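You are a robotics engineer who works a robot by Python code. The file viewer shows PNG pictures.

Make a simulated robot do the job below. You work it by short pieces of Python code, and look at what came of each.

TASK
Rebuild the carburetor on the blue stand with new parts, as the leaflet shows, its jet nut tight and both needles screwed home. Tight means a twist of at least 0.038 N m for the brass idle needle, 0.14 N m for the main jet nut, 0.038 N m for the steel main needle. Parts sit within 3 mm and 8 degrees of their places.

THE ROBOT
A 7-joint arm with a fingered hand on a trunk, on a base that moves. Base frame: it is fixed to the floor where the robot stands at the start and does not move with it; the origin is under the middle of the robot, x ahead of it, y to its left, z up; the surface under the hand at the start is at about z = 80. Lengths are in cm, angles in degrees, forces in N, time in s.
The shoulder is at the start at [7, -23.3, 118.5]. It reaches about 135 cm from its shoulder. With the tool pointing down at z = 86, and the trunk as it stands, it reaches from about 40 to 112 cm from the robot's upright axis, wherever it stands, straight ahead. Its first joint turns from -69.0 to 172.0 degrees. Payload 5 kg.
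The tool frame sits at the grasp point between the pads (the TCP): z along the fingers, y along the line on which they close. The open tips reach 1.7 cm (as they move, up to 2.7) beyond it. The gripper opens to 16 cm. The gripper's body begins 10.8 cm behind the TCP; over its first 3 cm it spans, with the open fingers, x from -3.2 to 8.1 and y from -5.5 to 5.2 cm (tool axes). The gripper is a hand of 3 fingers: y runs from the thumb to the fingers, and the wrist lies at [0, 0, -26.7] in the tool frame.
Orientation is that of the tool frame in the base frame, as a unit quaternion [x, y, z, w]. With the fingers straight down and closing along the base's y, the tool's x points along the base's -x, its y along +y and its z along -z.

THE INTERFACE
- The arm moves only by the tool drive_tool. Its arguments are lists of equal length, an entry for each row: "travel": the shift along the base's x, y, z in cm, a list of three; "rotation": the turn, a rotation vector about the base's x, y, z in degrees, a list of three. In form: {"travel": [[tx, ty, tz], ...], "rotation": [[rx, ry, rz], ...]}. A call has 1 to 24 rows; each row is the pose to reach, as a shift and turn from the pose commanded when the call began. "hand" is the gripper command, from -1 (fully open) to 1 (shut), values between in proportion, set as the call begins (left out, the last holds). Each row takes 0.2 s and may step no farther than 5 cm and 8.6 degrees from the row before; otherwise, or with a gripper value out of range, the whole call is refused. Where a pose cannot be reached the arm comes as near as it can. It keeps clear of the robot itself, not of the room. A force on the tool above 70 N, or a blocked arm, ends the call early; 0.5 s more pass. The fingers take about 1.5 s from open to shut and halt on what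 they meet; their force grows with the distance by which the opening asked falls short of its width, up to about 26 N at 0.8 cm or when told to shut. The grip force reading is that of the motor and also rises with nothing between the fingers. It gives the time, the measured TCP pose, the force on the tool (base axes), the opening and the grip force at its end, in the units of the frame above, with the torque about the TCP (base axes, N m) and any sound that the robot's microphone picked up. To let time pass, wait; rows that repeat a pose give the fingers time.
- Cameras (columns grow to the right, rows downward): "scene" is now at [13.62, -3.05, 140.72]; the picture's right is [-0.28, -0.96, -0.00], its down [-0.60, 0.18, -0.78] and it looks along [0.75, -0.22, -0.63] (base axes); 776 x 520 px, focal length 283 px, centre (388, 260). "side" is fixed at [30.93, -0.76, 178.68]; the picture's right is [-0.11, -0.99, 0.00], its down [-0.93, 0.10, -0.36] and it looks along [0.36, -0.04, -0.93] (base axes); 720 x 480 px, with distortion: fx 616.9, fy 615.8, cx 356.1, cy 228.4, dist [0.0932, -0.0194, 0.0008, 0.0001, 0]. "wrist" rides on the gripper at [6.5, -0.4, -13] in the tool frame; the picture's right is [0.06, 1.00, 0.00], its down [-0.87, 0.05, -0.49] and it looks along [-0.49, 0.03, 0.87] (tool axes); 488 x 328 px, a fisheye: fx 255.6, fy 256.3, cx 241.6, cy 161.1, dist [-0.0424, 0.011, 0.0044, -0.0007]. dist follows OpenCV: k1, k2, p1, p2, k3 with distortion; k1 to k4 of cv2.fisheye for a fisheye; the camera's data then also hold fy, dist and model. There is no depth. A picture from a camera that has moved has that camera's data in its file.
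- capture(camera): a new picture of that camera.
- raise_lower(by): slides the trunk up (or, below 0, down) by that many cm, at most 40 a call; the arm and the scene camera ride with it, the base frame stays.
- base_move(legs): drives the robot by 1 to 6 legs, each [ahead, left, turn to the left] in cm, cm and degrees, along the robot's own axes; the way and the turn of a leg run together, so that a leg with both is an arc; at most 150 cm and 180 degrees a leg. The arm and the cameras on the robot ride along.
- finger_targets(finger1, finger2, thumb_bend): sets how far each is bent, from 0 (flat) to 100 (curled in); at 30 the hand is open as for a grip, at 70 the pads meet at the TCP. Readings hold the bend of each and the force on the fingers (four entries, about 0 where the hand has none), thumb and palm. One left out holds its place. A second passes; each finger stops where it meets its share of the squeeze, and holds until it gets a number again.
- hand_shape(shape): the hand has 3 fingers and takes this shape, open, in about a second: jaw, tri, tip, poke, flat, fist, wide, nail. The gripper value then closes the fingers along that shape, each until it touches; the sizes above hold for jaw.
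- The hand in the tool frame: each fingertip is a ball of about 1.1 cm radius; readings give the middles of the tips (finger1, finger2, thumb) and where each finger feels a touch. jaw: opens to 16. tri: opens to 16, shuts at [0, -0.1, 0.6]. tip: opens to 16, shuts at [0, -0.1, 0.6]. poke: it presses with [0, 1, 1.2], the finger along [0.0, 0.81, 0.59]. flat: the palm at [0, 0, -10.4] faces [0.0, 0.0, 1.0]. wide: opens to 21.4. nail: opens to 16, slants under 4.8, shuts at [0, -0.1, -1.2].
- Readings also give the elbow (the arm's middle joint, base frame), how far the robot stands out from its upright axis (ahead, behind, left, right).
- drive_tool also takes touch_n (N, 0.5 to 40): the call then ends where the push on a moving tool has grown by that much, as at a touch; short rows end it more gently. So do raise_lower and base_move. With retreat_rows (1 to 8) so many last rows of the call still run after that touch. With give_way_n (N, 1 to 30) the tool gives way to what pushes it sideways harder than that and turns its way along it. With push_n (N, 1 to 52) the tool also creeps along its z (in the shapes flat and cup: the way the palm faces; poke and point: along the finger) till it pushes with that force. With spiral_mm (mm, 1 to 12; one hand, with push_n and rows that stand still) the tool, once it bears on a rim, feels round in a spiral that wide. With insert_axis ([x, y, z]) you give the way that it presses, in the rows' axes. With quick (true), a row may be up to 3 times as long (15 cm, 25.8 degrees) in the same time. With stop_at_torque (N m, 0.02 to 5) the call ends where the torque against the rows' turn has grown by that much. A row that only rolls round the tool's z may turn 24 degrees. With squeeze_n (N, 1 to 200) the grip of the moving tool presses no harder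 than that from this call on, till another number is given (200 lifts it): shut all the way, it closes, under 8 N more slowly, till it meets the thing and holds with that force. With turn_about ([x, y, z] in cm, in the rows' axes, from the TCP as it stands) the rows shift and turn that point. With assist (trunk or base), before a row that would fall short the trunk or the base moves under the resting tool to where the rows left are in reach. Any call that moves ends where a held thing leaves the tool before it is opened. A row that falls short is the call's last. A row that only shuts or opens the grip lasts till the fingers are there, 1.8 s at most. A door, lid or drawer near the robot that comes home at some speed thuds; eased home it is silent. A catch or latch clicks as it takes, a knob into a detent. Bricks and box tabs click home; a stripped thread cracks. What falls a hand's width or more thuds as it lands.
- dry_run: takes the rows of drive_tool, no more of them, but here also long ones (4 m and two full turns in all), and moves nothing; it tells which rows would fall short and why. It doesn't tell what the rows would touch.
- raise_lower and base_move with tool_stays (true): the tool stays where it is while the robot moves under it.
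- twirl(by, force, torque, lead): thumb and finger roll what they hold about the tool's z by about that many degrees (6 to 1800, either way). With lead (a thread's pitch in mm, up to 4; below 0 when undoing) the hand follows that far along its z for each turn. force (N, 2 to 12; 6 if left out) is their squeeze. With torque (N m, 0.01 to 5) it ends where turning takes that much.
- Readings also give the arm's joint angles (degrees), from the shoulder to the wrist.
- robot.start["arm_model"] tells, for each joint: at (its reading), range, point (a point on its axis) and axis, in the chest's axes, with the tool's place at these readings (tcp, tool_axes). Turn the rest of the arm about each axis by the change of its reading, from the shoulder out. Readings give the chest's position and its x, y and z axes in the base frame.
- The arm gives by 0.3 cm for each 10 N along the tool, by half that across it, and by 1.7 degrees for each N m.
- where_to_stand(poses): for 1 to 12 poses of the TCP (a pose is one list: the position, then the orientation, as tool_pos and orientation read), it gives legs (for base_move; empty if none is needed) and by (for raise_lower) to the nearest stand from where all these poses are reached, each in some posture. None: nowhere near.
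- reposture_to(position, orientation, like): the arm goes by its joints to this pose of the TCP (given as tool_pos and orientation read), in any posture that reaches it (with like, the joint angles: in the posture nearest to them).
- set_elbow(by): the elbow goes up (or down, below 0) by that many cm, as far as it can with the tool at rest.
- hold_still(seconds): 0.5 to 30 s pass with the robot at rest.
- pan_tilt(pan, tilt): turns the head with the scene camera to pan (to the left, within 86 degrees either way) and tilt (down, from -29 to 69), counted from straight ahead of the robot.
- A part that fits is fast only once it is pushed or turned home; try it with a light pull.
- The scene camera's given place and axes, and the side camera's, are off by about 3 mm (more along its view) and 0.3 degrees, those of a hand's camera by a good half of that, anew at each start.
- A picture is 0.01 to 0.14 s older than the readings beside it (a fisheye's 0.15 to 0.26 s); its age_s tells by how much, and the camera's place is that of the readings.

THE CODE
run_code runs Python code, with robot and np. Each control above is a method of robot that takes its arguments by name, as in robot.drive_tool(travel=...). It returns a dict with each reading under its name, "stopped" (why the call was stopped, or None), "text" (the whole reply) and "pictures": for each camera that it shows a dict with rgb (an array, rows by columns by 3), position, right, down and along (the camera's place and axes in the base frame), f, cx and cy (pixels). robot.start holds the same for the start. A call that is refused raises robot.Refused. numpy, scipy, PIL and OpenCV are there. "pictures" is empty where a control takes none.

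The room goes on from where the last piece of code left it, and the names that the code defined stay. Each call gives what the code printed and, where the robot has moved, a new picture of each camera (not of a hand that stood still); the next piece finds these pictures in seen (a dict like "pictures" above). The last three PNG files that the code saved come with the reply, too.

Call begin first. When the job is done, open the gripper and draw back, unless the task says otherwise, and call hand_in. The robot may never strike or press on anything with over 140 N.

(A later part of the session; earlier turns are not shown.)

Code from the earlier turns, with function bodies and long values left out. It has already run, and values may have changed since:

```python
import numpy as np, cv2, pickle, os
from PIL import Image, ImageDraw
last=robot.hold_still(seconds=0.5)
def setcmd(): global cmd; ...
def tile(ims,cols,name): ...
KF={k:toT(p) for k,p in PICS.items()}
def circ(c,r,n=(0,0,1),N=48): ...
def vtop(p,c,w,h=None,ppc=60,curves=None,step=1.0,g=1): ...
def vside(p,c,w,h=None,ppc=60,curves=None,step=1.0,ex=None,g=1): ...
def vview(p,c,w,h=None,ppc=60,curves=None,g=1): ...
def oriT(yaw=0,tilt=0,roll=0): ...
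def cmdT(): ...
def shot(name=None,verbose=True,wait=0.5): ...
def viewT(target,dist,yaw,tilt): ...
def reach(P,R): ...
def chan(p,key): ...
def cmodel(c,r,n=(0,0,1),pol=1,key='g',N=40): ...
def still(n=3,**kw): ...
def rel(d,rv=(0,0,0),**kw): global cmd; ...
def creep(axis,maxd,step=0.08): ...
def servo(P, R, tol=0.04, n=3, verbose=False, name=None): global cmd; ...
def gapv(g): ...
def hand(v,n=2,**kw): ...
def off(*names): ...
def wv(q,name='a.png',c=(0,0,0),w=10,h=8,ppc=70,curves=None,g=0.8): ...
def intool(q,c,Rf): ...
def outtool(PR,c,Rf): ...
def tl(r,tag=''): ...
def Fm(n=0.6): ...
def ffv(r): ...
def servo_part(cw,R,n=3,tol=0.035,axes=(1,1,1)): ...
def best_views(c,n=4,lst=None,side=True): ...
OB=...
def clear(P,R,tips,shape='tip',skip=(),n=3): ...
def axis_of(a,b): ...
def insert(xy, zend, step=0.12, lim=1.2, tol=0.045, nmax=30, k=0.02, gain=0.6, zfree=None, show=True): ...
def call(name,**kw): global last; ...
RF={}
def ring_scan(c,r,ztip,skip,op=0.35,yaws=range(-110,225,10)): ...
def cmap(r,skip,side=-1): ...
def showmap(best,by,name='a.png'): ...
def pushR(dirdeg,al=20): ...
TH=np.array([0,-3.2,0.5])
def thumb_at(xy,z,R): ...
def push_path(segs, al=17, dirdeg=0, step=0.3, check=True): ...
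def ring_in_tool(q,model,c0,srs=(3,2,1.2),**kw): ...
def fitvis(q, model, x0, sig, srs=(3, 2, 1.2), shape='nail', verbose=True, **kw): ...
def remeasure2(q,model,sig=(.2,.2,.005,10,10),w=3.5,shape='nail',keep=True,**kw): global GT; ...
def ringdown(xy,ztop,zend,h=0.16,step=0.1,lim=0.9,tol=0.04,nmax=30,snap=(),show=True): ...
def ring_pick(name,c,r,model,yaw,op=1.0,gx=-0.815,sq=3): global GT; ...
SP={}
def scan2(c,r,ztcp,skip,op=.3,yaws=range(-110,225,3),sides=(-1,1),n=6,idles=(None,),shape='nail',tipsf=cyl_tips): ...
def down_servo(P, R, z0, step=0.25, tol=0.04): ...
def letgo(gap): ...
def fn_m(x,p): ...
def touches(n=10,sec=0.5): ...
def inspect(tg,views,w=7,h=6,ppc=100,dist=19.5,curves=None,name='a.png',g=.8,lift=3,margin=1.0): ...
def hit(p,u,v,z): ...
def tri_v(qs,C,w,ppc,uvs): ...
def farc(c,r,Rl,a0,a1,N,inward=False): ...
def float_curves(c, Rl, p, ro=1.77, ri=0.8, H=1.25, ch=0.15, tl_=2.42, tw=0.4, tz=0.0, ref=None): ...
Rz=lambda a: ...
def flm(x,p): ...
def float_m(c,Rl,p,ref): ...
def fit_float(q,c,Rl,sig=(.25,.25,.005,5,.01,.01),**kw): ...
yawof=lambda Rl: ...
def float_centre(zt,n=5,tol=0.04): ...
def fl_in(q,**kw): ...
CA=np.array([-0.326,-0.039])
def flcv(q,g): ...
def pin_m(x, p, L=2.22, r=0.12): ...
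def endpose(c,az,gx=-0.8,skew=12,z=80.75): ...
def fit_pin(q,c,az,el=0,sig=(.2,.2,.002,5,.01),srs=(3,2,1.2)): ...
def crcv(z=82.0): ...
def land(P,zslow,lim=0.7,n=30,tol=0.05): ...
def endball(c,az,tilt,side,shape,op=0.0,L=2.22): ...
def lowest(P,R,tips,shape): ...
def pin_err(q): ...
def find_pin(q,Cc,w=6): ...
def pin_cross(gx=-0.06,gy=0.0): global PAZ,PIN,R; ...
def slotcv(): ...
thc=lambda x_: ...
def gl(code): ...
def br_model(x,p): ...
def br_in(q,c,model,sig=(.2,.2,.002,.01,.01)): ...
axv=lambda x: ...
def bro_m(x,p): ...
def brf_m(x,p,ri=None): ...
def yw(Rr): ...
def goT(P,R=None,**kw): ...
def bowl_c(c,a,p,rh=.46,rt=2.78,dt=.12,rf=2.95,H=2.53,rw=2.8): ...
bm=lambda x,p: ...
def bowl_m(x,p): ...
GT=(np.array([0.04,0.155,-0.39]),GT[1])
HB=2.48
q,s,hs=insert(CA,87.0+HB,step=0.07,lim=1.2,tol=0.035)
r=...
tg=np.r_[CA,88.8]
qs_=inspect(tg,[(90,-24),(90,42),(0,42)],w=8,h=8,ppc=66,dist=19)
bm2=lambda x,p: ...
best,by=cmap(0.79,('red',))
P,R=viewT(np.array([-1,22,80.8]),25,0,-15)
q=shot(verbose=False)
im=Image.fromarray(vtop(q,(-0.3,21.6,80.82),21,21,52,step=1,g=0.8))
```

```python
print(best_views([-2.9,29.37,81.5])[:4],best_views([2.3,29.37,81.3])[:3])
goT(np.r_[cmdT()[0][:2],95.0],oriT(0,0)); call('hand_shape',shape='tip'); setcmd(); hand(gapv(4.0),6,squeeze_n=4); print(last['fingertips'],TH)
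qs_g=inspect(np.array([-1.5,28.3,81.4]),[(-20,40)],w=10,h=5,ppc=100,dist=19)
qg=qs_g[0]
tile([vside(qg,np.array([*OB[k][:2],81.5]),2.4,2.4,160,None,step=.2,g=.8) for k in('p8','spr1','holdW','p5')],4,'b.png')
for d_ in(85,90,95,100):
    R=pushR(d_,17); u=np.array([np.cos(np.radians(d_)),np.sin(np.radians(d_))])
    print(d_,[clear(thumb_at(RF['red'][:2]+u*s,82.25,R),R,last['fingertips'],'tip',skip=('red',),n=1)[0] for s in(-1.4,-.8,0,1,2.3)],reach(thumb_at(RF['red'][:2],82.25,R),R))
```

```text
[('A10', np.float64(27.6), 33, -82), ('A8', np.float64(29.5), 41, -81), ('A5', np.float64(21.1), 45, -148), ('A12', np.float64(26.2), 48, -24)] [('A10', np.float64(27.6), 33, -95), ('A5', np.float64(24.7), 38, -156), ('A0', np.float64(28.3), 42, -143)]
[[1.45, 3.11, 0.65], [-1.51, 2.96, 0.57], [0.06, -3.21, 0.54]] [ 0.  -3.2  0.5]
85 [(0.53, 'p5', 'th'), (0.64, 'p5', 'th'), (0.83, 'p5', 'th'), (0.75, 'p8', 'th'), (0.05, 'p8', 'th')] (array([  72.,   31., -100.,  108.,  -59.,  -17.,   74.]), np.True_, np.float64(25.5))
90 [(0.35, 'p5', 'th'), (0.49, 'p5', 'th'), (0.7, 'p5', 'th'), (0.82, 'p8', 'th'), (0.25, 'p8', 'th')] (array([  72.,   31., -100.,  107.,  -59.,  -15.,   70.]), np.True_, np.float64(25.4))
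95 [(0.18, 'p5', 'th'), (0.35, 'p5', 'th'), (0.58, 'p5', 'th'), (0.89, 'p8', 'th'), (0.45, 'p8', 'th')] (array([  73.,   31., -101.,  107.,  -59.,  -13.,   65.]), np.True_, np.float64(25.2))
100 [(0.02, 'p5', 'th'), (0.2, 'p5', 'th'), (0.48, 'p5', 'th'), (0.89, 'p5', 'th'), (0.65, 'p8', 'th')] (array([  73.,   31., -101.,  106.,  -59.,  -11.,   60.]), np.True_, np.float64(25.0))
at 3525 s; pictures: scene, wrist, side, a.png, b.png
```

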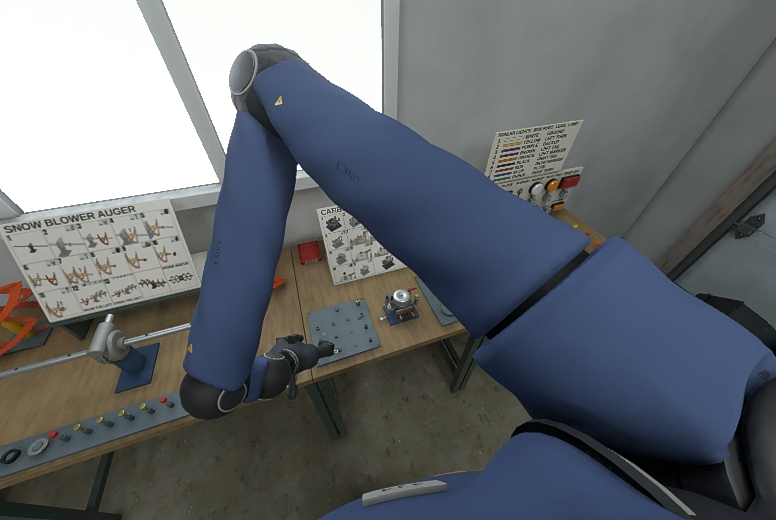

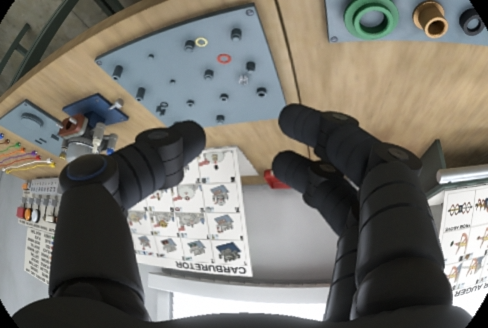

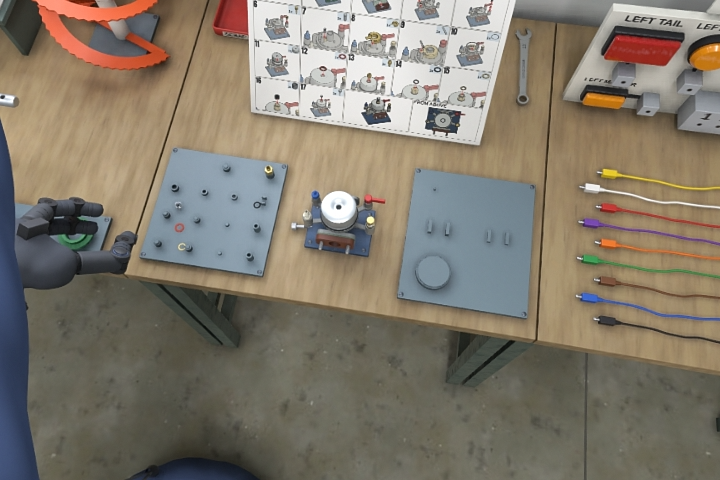

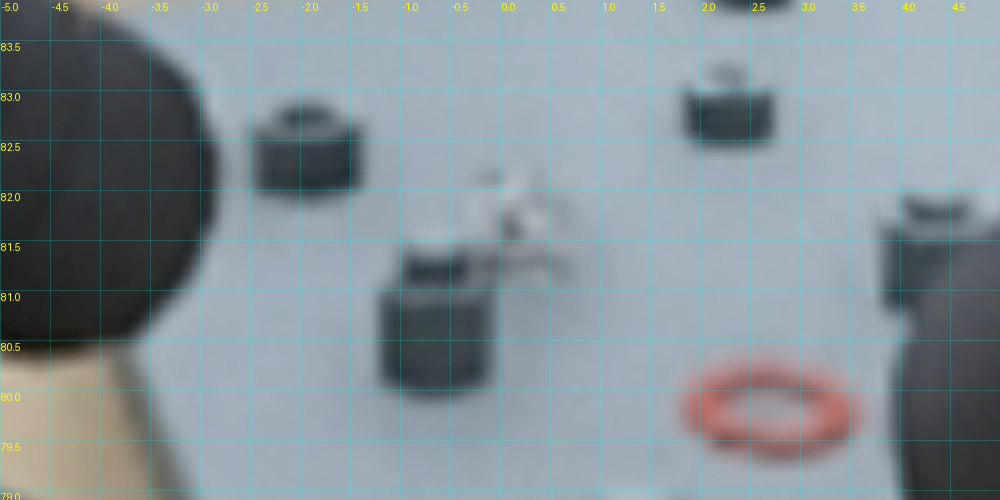

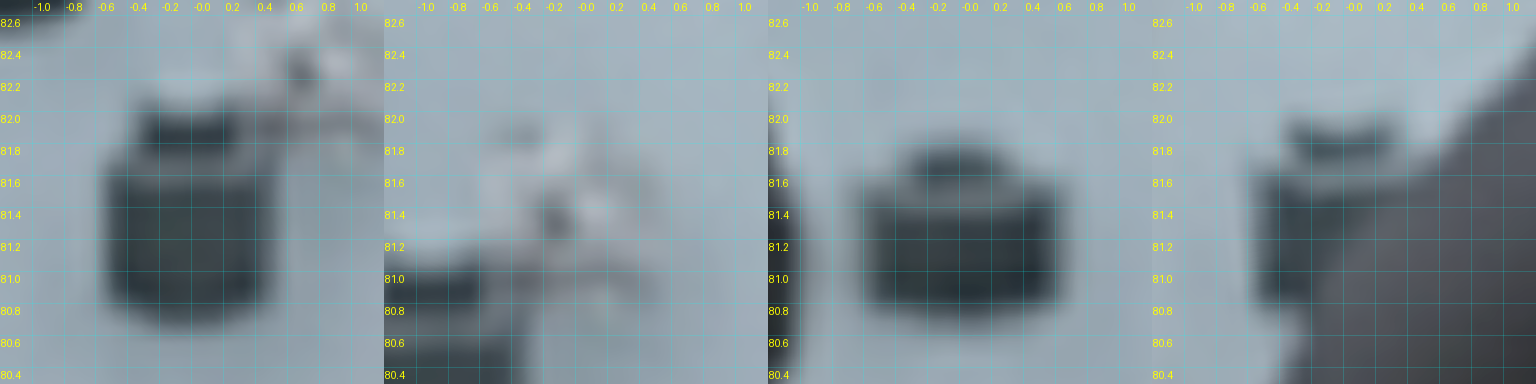

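```python
for k in('p3','p4','p5','p7','p8'):
    x_,y_=OB[k][:2]; OB[k]=(x_,y_,0.54,81.83); OB[k+'s']=(x_,y_,0.32,82.17)
OB['holdW']=(2.313,29.365,0.64,81.67); OB['holdB']=(2.313,24.16,0.55,81.67)
off('red'); d_=93; R=pushR(d_,17); u=np.array([np.cos(np.radians(d_)),np.sin(np.radians(d_))])
P=thumb_at(RF['red'][:2]-u*1.35,82.25,R)
goT(np.r_[cmdT()[0][:2],90]); goT(np.r_[P[:2],90],R); goT(P+[0,0,2.5],R); q=servo(P+[0,0,1.0],R,n=2,tol=0.05)
q,h_=down_servo(P+[0,0,0.2],R,0); print(h_); h_=creep((0,0,-1),0.5,0.05); tl(last)
q=shot(verbose=False); b=q['true'][0]+q['true'][1].apply(last['fingertips'][2]); print(b)
PV=[vview(q,b+np.r_[u,0]*1.2-[0,0,1.3],4,4,75,g=.8)]
if h_ and ffv(last)[:2].max()<0.3:
    print(push_path([(1.2,0),(1.2,0),(1.15,0)],dirdeg=d_))
tile(PV,4,'a.png')
```

```text
False
 t 3537.7 z 83.8 gap 3.98 gf 0.1 ff [0.1, 0.0, 0.5] touch [None, None, [-0.13, -3.55, 1.9]] 
[-4.613 25.356 82.254]
ball [-4.73 26.55 82.24] dir 93 [0.1 0.  0.9]
ball [-4.79 27.63 82.39] dir 93 [0.1 0.  2.4]
ball [-4.78 28.82 82.4 ] dir 93 [0. 0. 1.]
(93.0, True)
at 3547 s; pictures: scene, wrist, side, a.png
```

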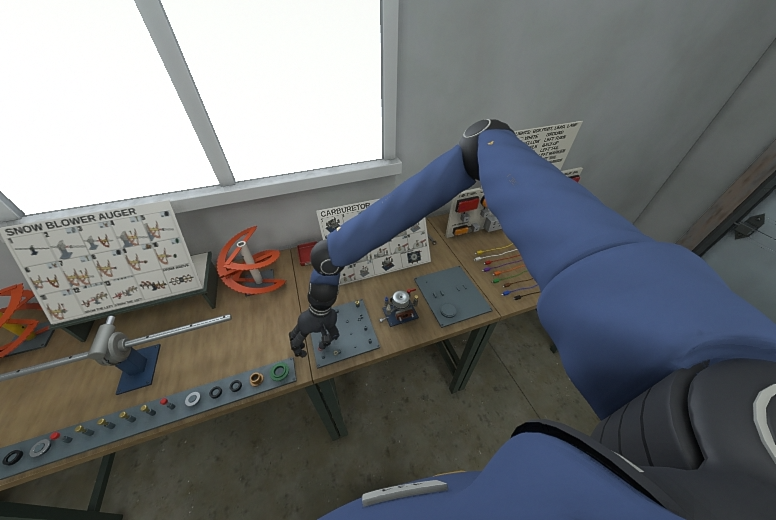

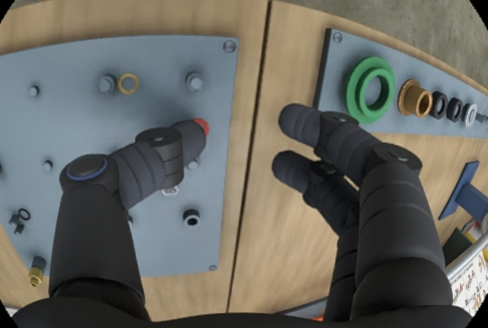

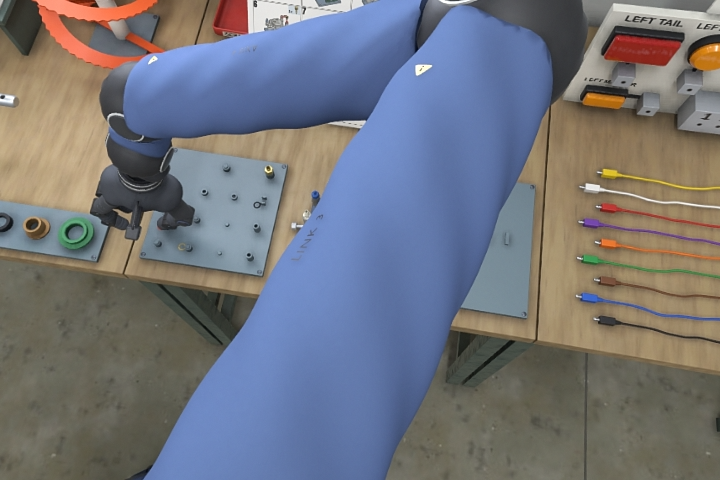

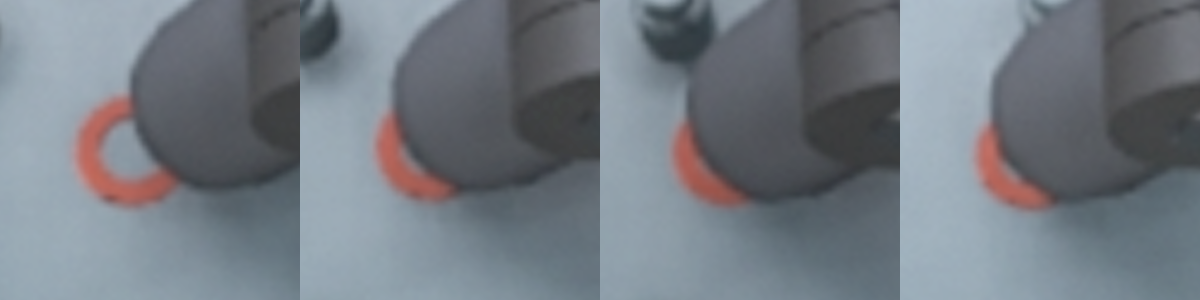

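```python
print(push_path([(0.3,0)],dirdeg=d_)); rel(np.r_[-u*0.2,0.3]); rel((0,0,1.2)); rel(np.r_[-u*2.2,1.0]); q=shot(verbose=False)
def red_m(x,p):
    n=axv(x); return [cmodel(x[:3],.793,n,-1,'R',36),cmodel(x[:3],.444,n,1,'R',24)]
for key in('R','red','r'):
    try: I=chan(q,key); print(key,'ok',I.shape,I.max())
    except Exception as e: print(key,repr(e))
Image.fromarray(vtop(q,np.array([-4.9,29.8,80.98]),6,6,100,None,step=.5)).save('a.png')
```

```text
ball [-4.87 29.21 82.29] dir 93 [0.1 0.  0. ]
(93.0, True)
R ok (328, 488) 255.0
red ok (328, 488) 151.0
r KeyError('r')
at 3550 s; pictures: scene, wrist, side, a.png
```

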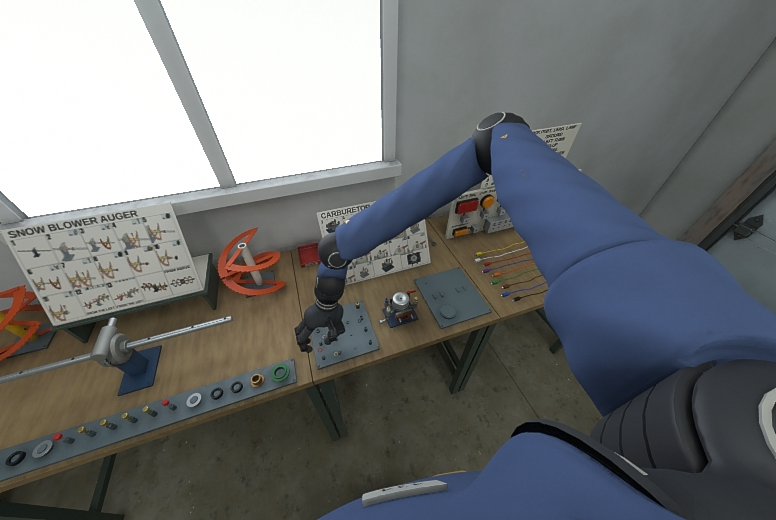

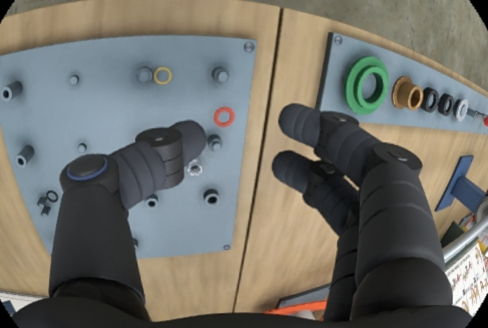

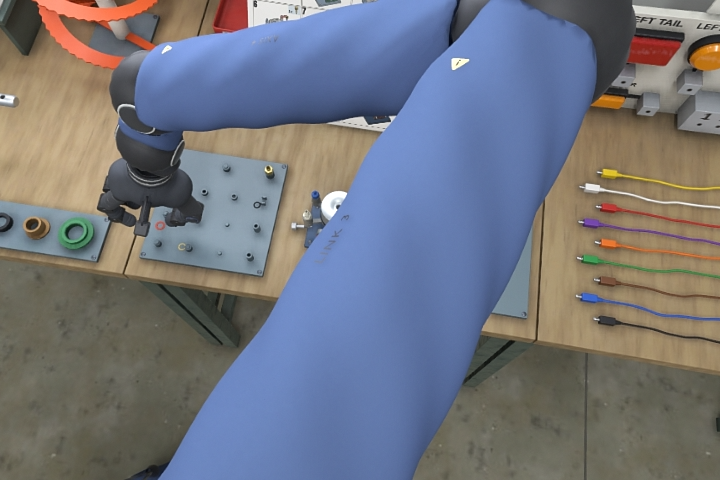

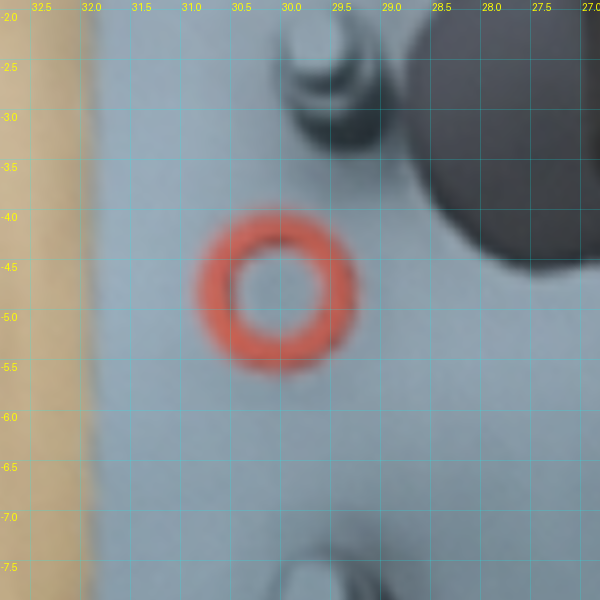

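```python
def red_m(x,p):
    n=axv(x); return [cmodel(x[:3],.793,n,-1,'red',36),cmodel(x[:3],.444,n,1,'red',24)]
x,ct=ring_in_tool(q,red_m,[-4.83,30.03,80.97]); RF['red'][:2]=x[:2]; print(x); OB['red']=(x[0],x[1],.8,81.03)
for n_ in('red','wB','oA'):
    print(n_,ring_scan(RF[n_][:2],RF[n_][3],80.85,(n_,'red'),yaws=range(-110,225,2))[:7])
for z_ in(80.8,80.95): print(scan2(SP['spr1'][:2],.52,z_,('spr1','red'),op=.2,yaws=range(-110,225,1)))
```

```text
[-4.812 30.04  80.97  -0.     0.   ]
red [((1.16, 'p7', 'f1'), -1, 0), ((1.07, 'p7', 'f1'), -1, 2), ((1.06, 'wB', 'th'), -1, -2), ((0.97, 'wB', 'th'), -1, -4), ((0.97, 'p7', 'f1'), -1, 4), ((0.88, 'wB', 'th'), -1, -6), ((0.87, 'p7', 'f1'), -1, 6)]
wB [((0.26, 'p5', 'f2'), -1, -76), ((0.26, 'p4', 'th'), 1, -96), ((0.23, 'p7', 'f1'), -1, -74), ((0.23, 'p5', 'f1'), 1, -98), ((0.22, 'p4', 'th'), 1, -94), ((0.22, 'p4', 'f1'), 1, 84), ((0.21, 'p5', 'th'), 1, 82)]
oA [((0.34, 'cradle1', 'f1'), -1, 142), ((0.29, 'cradle2', 'f1'), -1, 144), ((0.27, 'holdSN', 'f2'), -1, 140), ((0.24, 'cradle2', 'f1'), -1, 146), ((0.18, 'cradle2', 'f1'), -1, 148), ((0.14, 'cradle1', 'th'), -1, -22), ((0.14, 'holdSN', 'f2'), -1, 138)]
[((0.06, 'p8', 'f1'), (0.06, 'p8', 'f1'), -1, 35, None), ((0.05, 'p8', 'f1'), (0.06, 'p8', 'f1'), 1, 71, None), ((0.03, 'p8', 'f2'), (0.03, 'p8', 'f2'), -1, 36, None), ((0.03, 'p8', 'f2'), (0.04, 'p8', 'f2'), 1, 72, None), ((0.02, 'p8', 'f1'), (0.02, 'p8', 'f1'), -1, 34, None), ((0.02, 'p5', 'f2'), (0.07, 'p5s', 'f2'), 1, 162, None)]
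[((0.12, 'p8', 'f1'), (0.14, 'p8', 'f1'), -1, 35, None), ((0.12, 'p5', 'f2'), (0.12, 'p5s', 'f2'), 1, 162, None), ((0.11, 'p8', 'f1'), (0.13, 'p8', 'f1'), 1, 71, None), ((0.11, 'p5', 'f1'), (0.11, 'p5s', 'f1'), 1, 161, None), ((0.09, 'p8', 'f2'), (0.11, 'p8', 'f2'), -1, 36, None), ((0.09, 'p8', 'f2'), (0.12, 'p8', 'f2'), 1, 72, None)]
at 3550 s; pictures: none, as the robot has not moved
```

```python
goT(np.r_[-4,26,95.0],oriT(0,0)); call('hand_shape',shape='nail'); setcmd(); hand(gapv(2.0),6,squeeze_n=4)
q=ring_pick('red',RF['red'],0.793,red_m,0,op=0.75)
print(touches(3),last['fingertips'])
```

```text
clear [(1.08, 'p7', 'f1'), (1.09, 'wB', 'th'), (1.23, 'p8', 'f2')] (array([  78.,   18., -111.,  101.,  -67.,  -16.,   82.]), np.True_, np.float64(16.9))
ring [-4.808 30.027 80.989] 11
 t 3570.9 z 80.9 gap 1.39 gf 0.0 ff [0.4, 0.0, 0.0] touch [[1.56, 1.81, -0.04], None, None] 
  ring in tool [-0.798  0.041 -0.177]
 t 3572.9 z 80.71 gap 1.47 gf 0.1 ff [1.1, 0.3, 0.0] touch [[1.51, 1.82, -0.12], [-1.53, 1.76, -0.11], None] 
 t 3575.3 z 80.69 gap 0.52 gf 2.9 ff [0.1, 3.9, 3.5] touch [None, [-1.13, 1.04, -0.17], [-0.57, -0.93, -0.22]] 
 t 3578.7 z 81.45 gap 0.52 gf 3.3 ff [0.1, 2.0, 2.0] touch [None, [-0.9, 0.67, -0.14], [-0.66, -0.7, -0.2]] 
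  fit [-4.838 30.002 81.672 -2.995  0.694] n 46 med 0.09
  in tool [-0.782  0.036 -0.266] [-0.013  0.046 -0.999]
(array([[   nan,    nan,    nan],
       [-0.887,  0.697, -0.207],
       [-0.723, -0.67 , -0.187]]), array([0.033, 2.067, 2.033])) [[1.52, 1.06, -1.24], [-1.5, 1.48, -1.19], [-0.02, -1.49, -1.28]]
at 3580 s; pictures: scene, wrist, side, a.png
```

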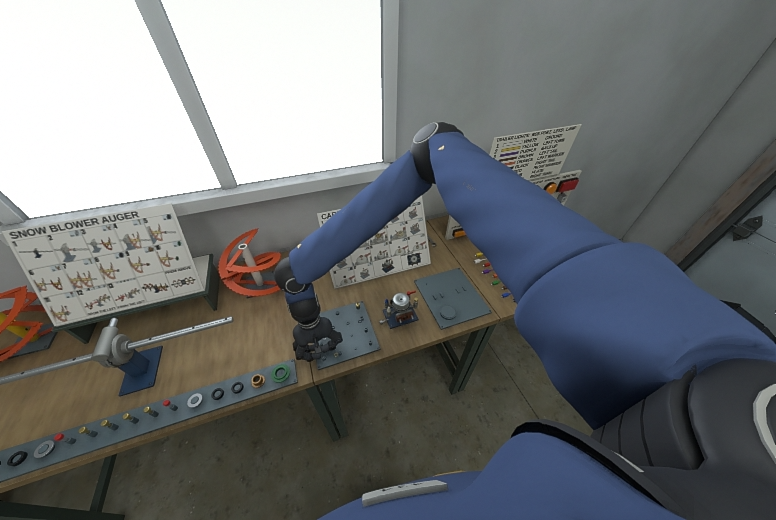

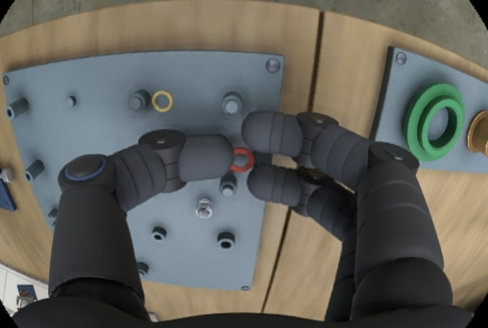

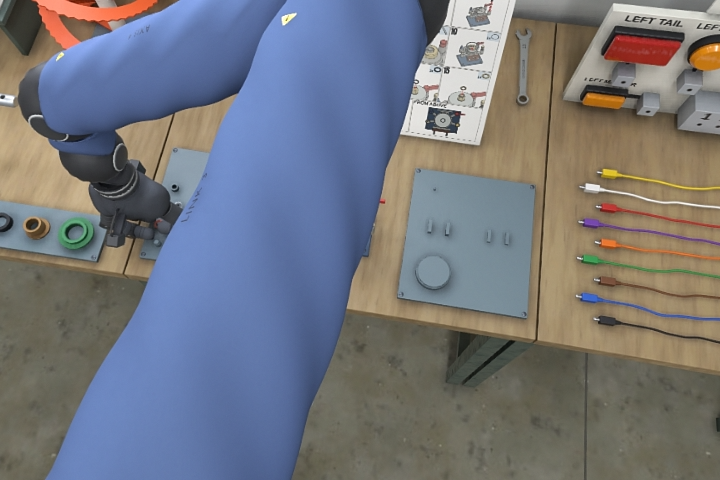

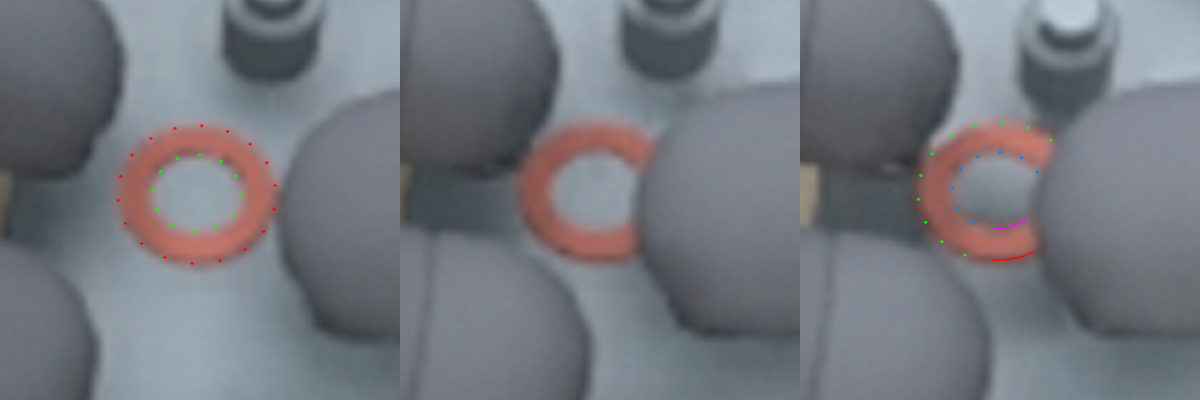

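```python
OB.pop('red'); CB=np.array([-0.322,-0.04]); R=oriT(0,0); P=np.r_[CB,91.0]-R.apply(GT[0])
goT(np.r_[cmdT()[0][:2],92.0],step=1.2); goT(np.r_[P[:2],92.0],R,step=1.8); tl(last)
q=servo_part(np.r_[CB,90.7],R,n=2); x,m=remeasure2(q,red_m)
q,s,ims=ringdown(CB,89.85,89.7,h=0.15,step=0.07,lim=0.7,tol=0.03); print(s); tl(last)
x,m=remeasure2(q,red_m,keep=False)
wv(q,'a.png',c=(-.7,0,-.2),w=5,h=5,ppc=150,g=1,curves=[circ([*CB,89.8],.45,N=24),circ([*CB,89.8],2.76,N=96)]);
```

```text
t 3586.4 z 91.92 gap 0.52 gf 2.5 ff [0.1, 2.0, 2.0] touch [None, [-0.93, 0.83, -0.2], [-0.73, -0.67, -0.15]] 
  part [-0.175 -0.021 90.62 ] n 36
  part [-0.28  -0.025 90.656] n 39
  part [-0.381  0.037 90.705] n 35
  fit [-0.375  0.038 90.705 -1.841  1.775] n 46 med 0.16
  in tool [-0.788  0.037 -0.266] [-0.03   0.034 -0.999]
0 e [-0.04 -0.03] z 90.5 F [-0.1  0.   0.2] [0.1 2.3 2.2] 
1 e [0.02 0.01] z 90.37 F [-0.7  0.   0.3] [0.1 2.2 2.3] 
2 e [ 0.06 -0.04] z 90.17 F [-0.   0.1  1. ] [0.  2.4 2.9] 
force
 t 3593.9 z 89.84 gap 0.41 gf 3.6 ff [0.0, 2.4, 2.9] touch [None, [-0.97, 0.67, -0.2], [-0.5, -0.92, -0.15]] 
  fit [-0.308 -0.083 90.174  2.789  0.956] n 46 med 0.08
  in tool [-0.742  0.03  -0.266] [-0.015 -0.048 -0.999]
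at 3594 s; pictures: scene, wrist, side, a.png
```

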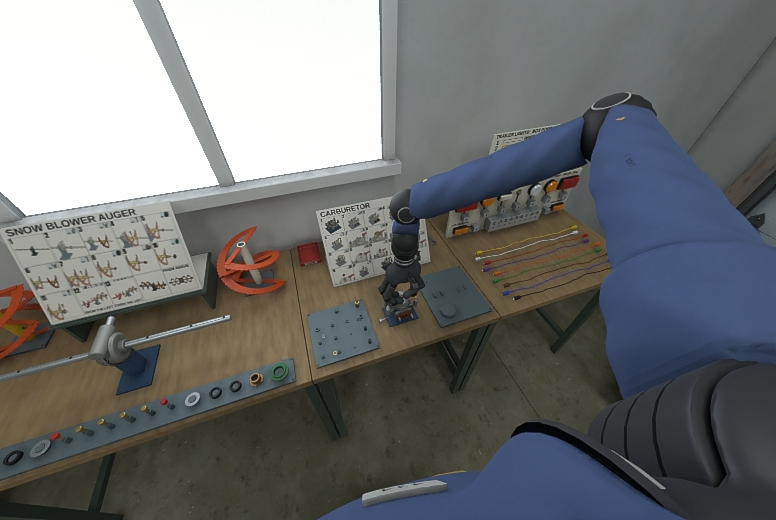

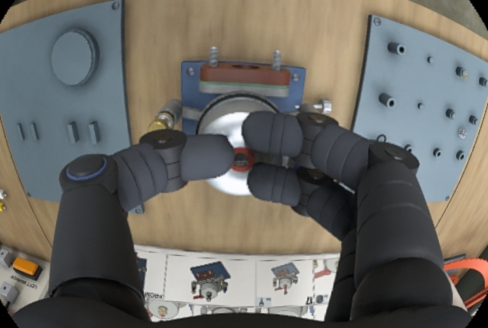

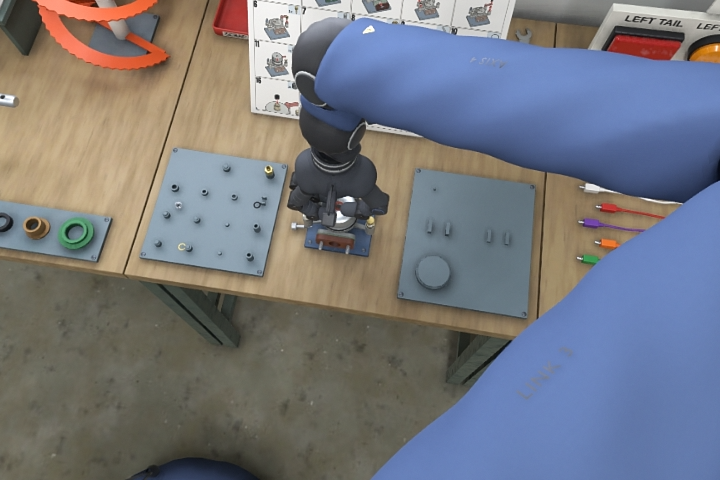

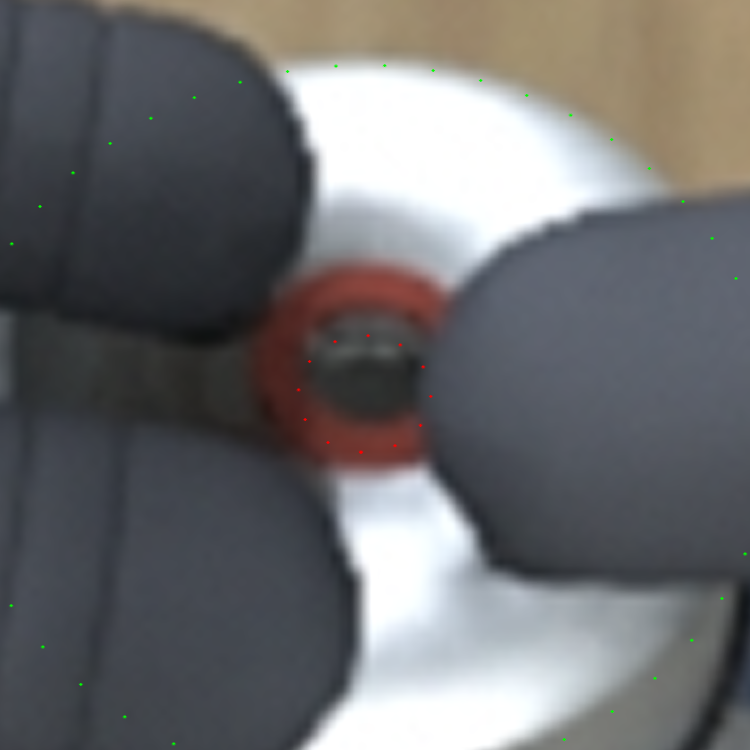

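```python
GT=intool(q,x[:3],axis_of(x[3],x[4]))
for i in range(6):
    c=outtool(q['true'],*GT)[0]; e=CB-c[:2]; F=Fm(0.6); print(e.round(3),c[2].round(2),F.round(1),ffv(last))
    if np.abs(e).max()<0.025: break
    rel(np.r_[e*0.7,0.02 if F[2]>1.2 else 0]); q=shot(verbose=False)
r=still(3,squeeze_n=1.5,hand=1); tl(r); r=still(2,squeeze_n=1,hand=1); tl(r)
r=hand(gapv(1.5),4,squeeze_n=1); tl(r); setcmd(); rel((0,0,0.4)); rel((0,0,0.8)); hand(gapv(2.6),3,squeeze_n=3)
q=shot(verbose=False); x,ct=ring_in_tool(q,red_m,[*CB,89.92]); print(x)
wv(q,'a.png',c=(-.7,0,1.2),w=5,h=5,ppc=150,g=1,curves=[circ([*CB,89.8],.45,N=24),circ([*CB,89.8],2.76,N=96)]);
```

```text
[-0.014  0.043] 90.17 [0.  0.  1.1] [0.1 2.3 3. ]
[-0.012  0.039] 90.17 [ 0.2 -0.1  0.5] [0.1 2.3 3.1]
[ 0.003 -0.109] 90.16 [-0.1 -0.2  0.9] [0.1 3.4 2.9]
[ 0.005 -0.056] 90.2 [-0.1  0.   0.2] [0.1 2.7 2.6]
[-0.01  0.03] 90.13 [-0.  -0.1  0.1] [0.1 2.9 2.7]
[0.   0.02] 90.13 [ 0.   0.1 -0. ] [0.  2.8 2.7]
 t 3602.7 z 89.92 gap 0.39 gf 1.8 ff [0.0, 1.9, 2.4] touch [None, [-0.85, 0.71, -0.18], [-0.55, -0.93, -0.07]] 
 t 3603.2 z 89.92 gap 0.39 gf 1.6 ff [0.0, 1.7, 2.4] touch [None, [-0.96, 0.73, -0.2], [-0.4, -0.96, -0.06]] 
 t 3604.8 z 89.9 gap 1.36 gf 0.0 ff [0.0, 0.0, 0.0] touch None 
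[-0.251 -0.11  89.92  -0.     0.   ]
at 3608 s; pictures: scene, wrist, side, a.png
```

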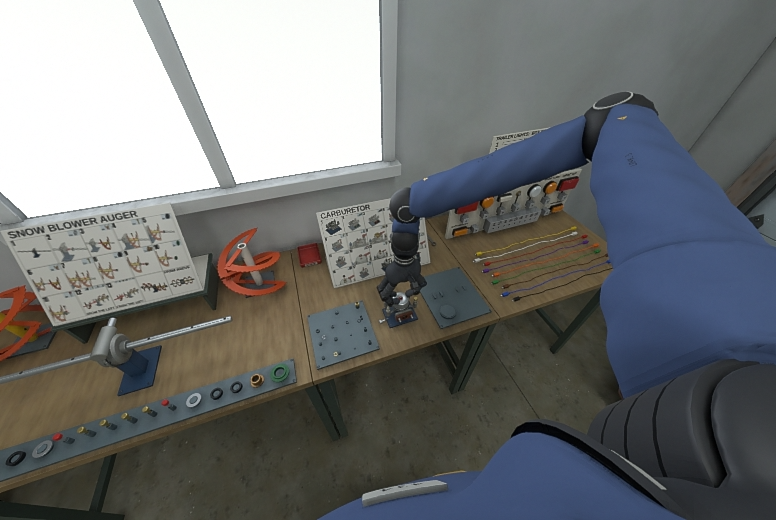

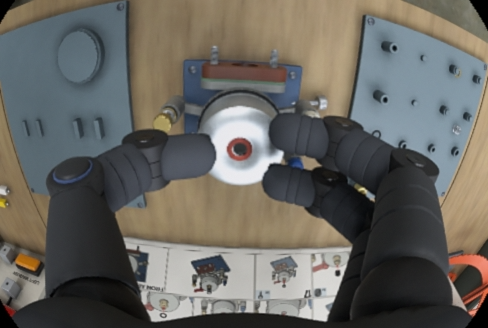

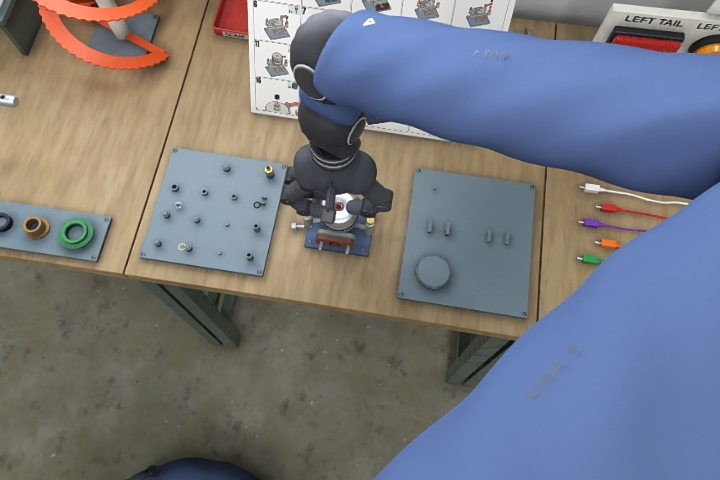

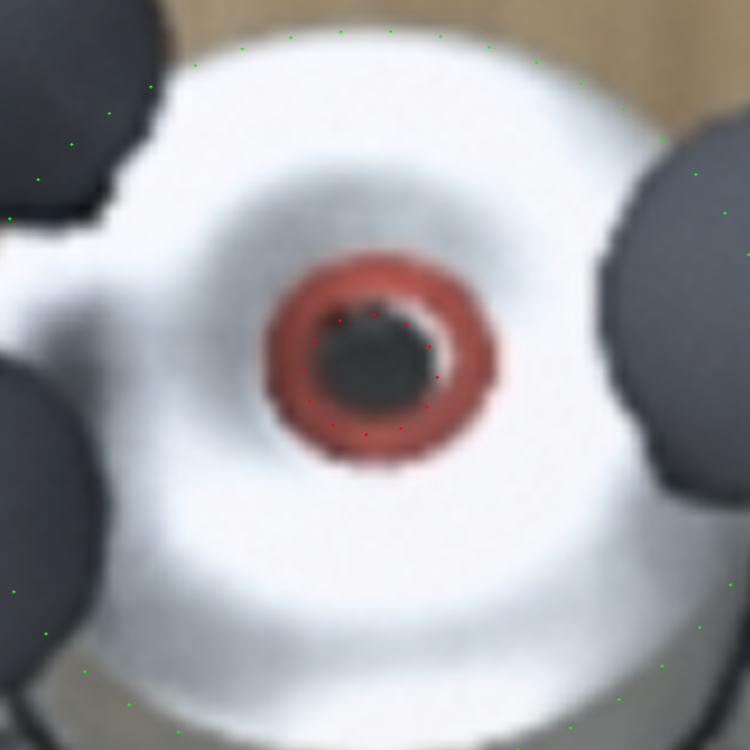

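```python
OB['bowl']=(CA[0],CA[1],2.8,89.95); OB['redw']=(CA[0],CA[1],.85,90.15); rel((0,0,2)); hand(gapv(3.2),3)
tg=np.r_[CB,90.0]; qs_r=inspect(tg,[(0,-26),(90,35)],w=4,h=4,ppc=130,dist=17)
im1=[vtop(qs_r[0],tg,3,3,170,None,step=.2),vside(qs_r[1],tg,3,3,170,None,step=.2)]
x,ct=ring_in_tool(qs_r[0],red_m,[*CB,90.03]); print(x,qs_r[0]['position'])
JN=np.array([7.5,13.75,82.7])
qs_j=inspect(JN,[(0,42),(-80,35),(0,-24)],w=4,h=4,ppc=130,dist=17)
tile(im1,2,'b.png'); tile([vview(q,JN,4,4,130,None,g=.9) for q in qs_j],3,'c.png')
```

```text
[-0.285 -0.097 90.03  -0.     0.   ] [ -1.289  -0.564 106.812]
at 3638 s; pictures: scene, wrist, side, a.png, b.png, c.png
```

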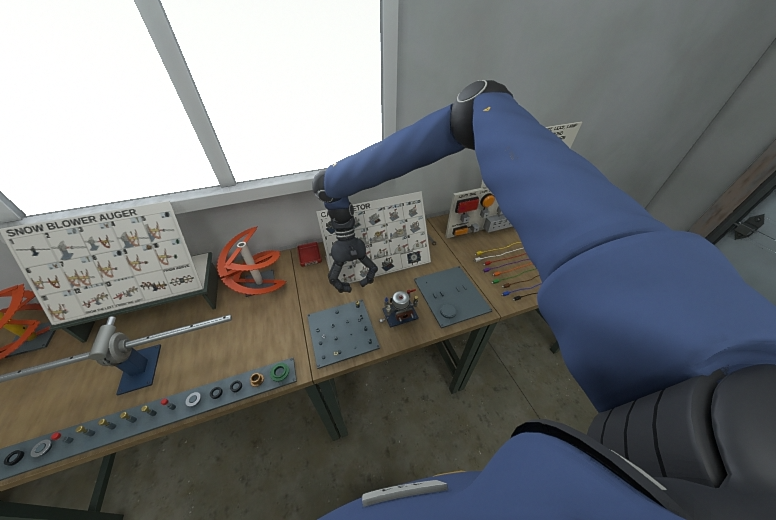

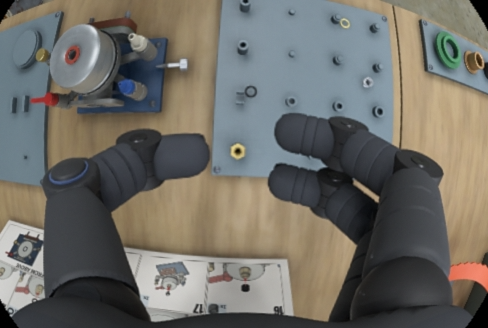

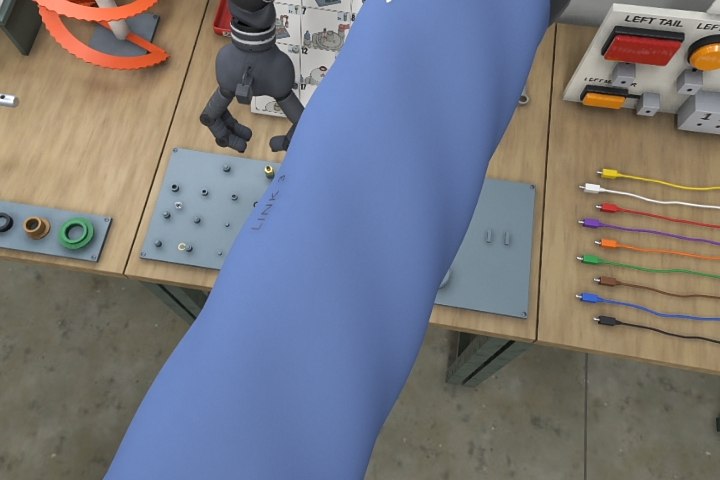

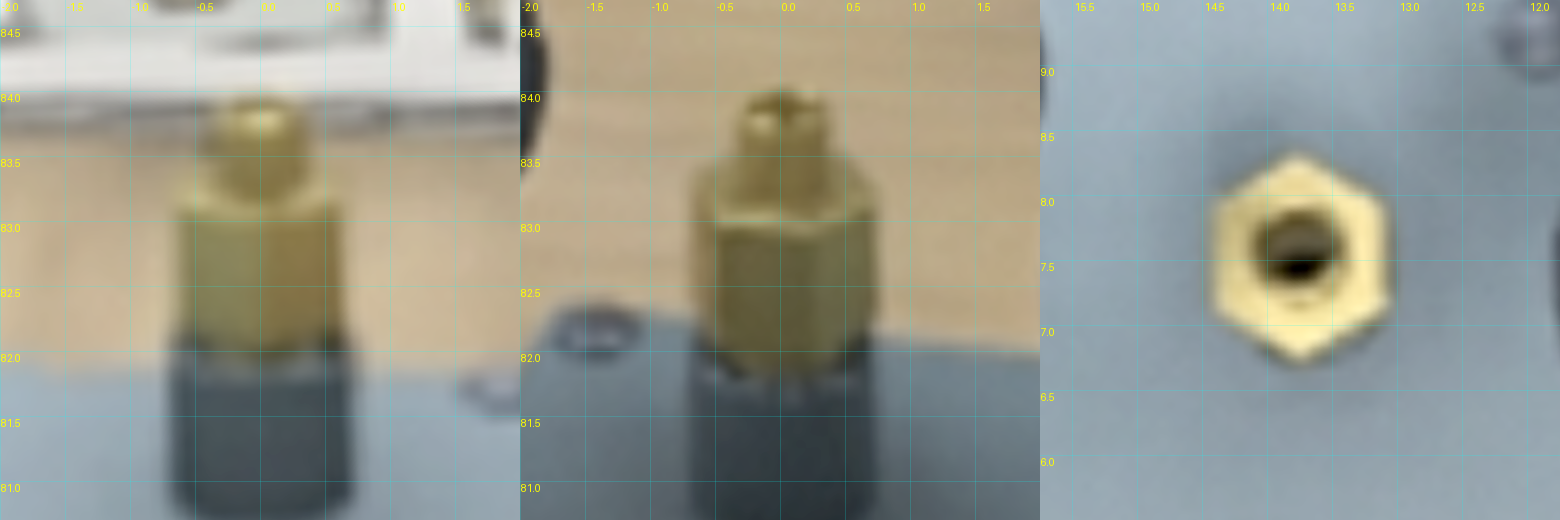

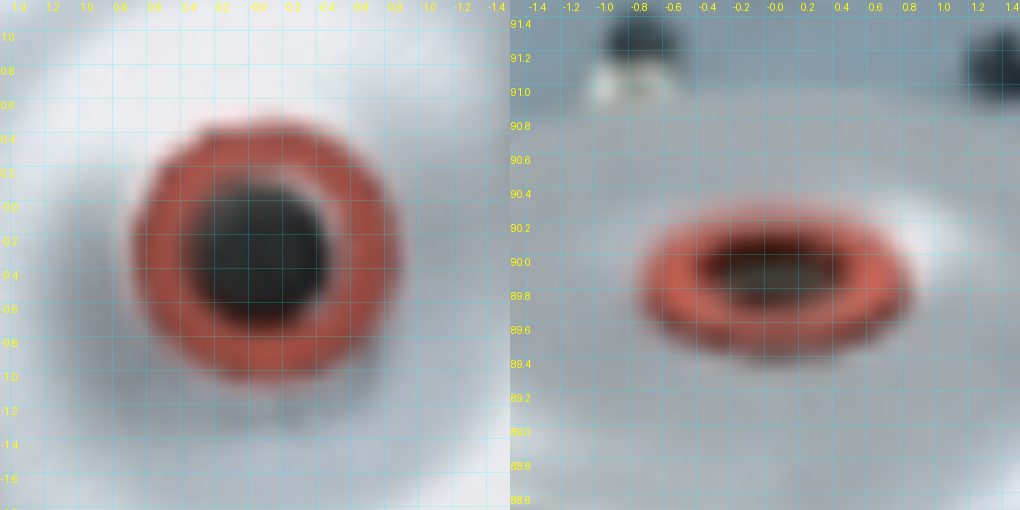

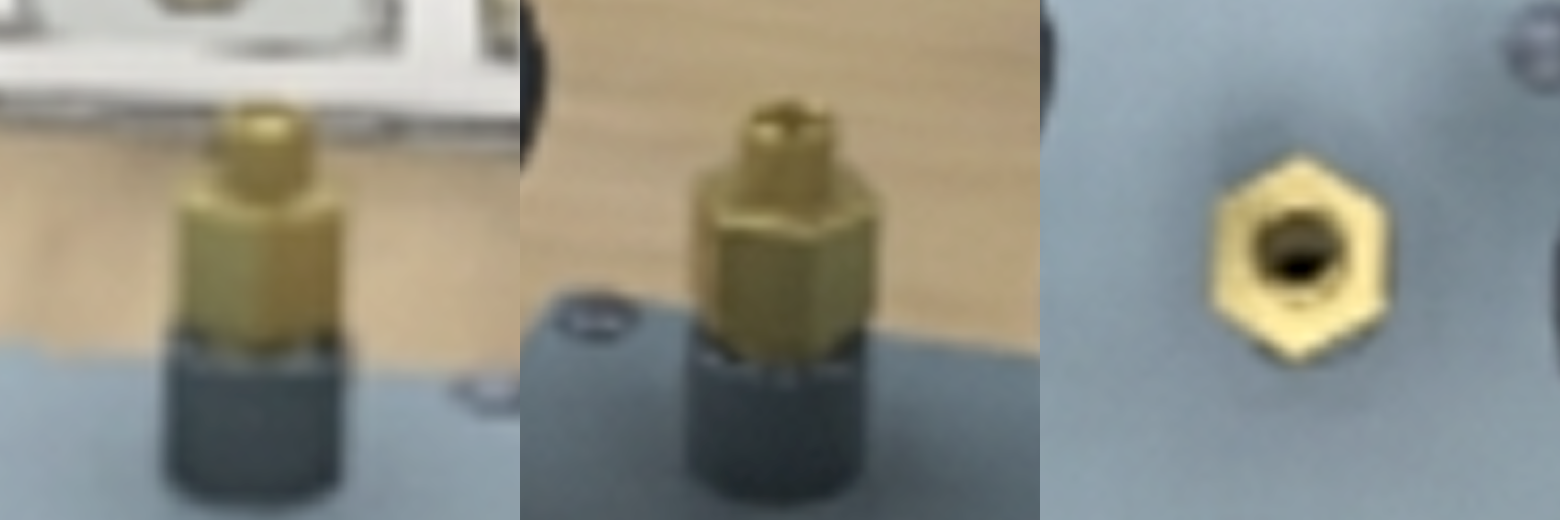

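```python
def hexpts(c,Rl,z,rc=0.75): return [np.array(c)+Rl.apply([rc*np.cos(a),rc*np.sin(a),z]) for a in np.radians(np.arange(0,361,60))]
def jet_cv(c,Rl): 
    a=Rl.apply([0,0,1]); T_=hexpts(c,Rl,0); B_=hexpts(c,Rl,-1.15)
    return [np.linspace(T_[i],T_[i+1],4) for i in range(6)]+[np.linspace(B_[i],B_[i+1],4) for i in range(6)]+[circ(np.array(c)+a*.65,.36,a,N=20)]
JC=np.array([7.5,13.75,83.25])
tile([vview(q,JN,4,4,130,jet_cv(JC,Rz(0)),g=.9) for q in qs_j],3,'c.png')
```

```text
at 3638 s; pictures: c.png
```

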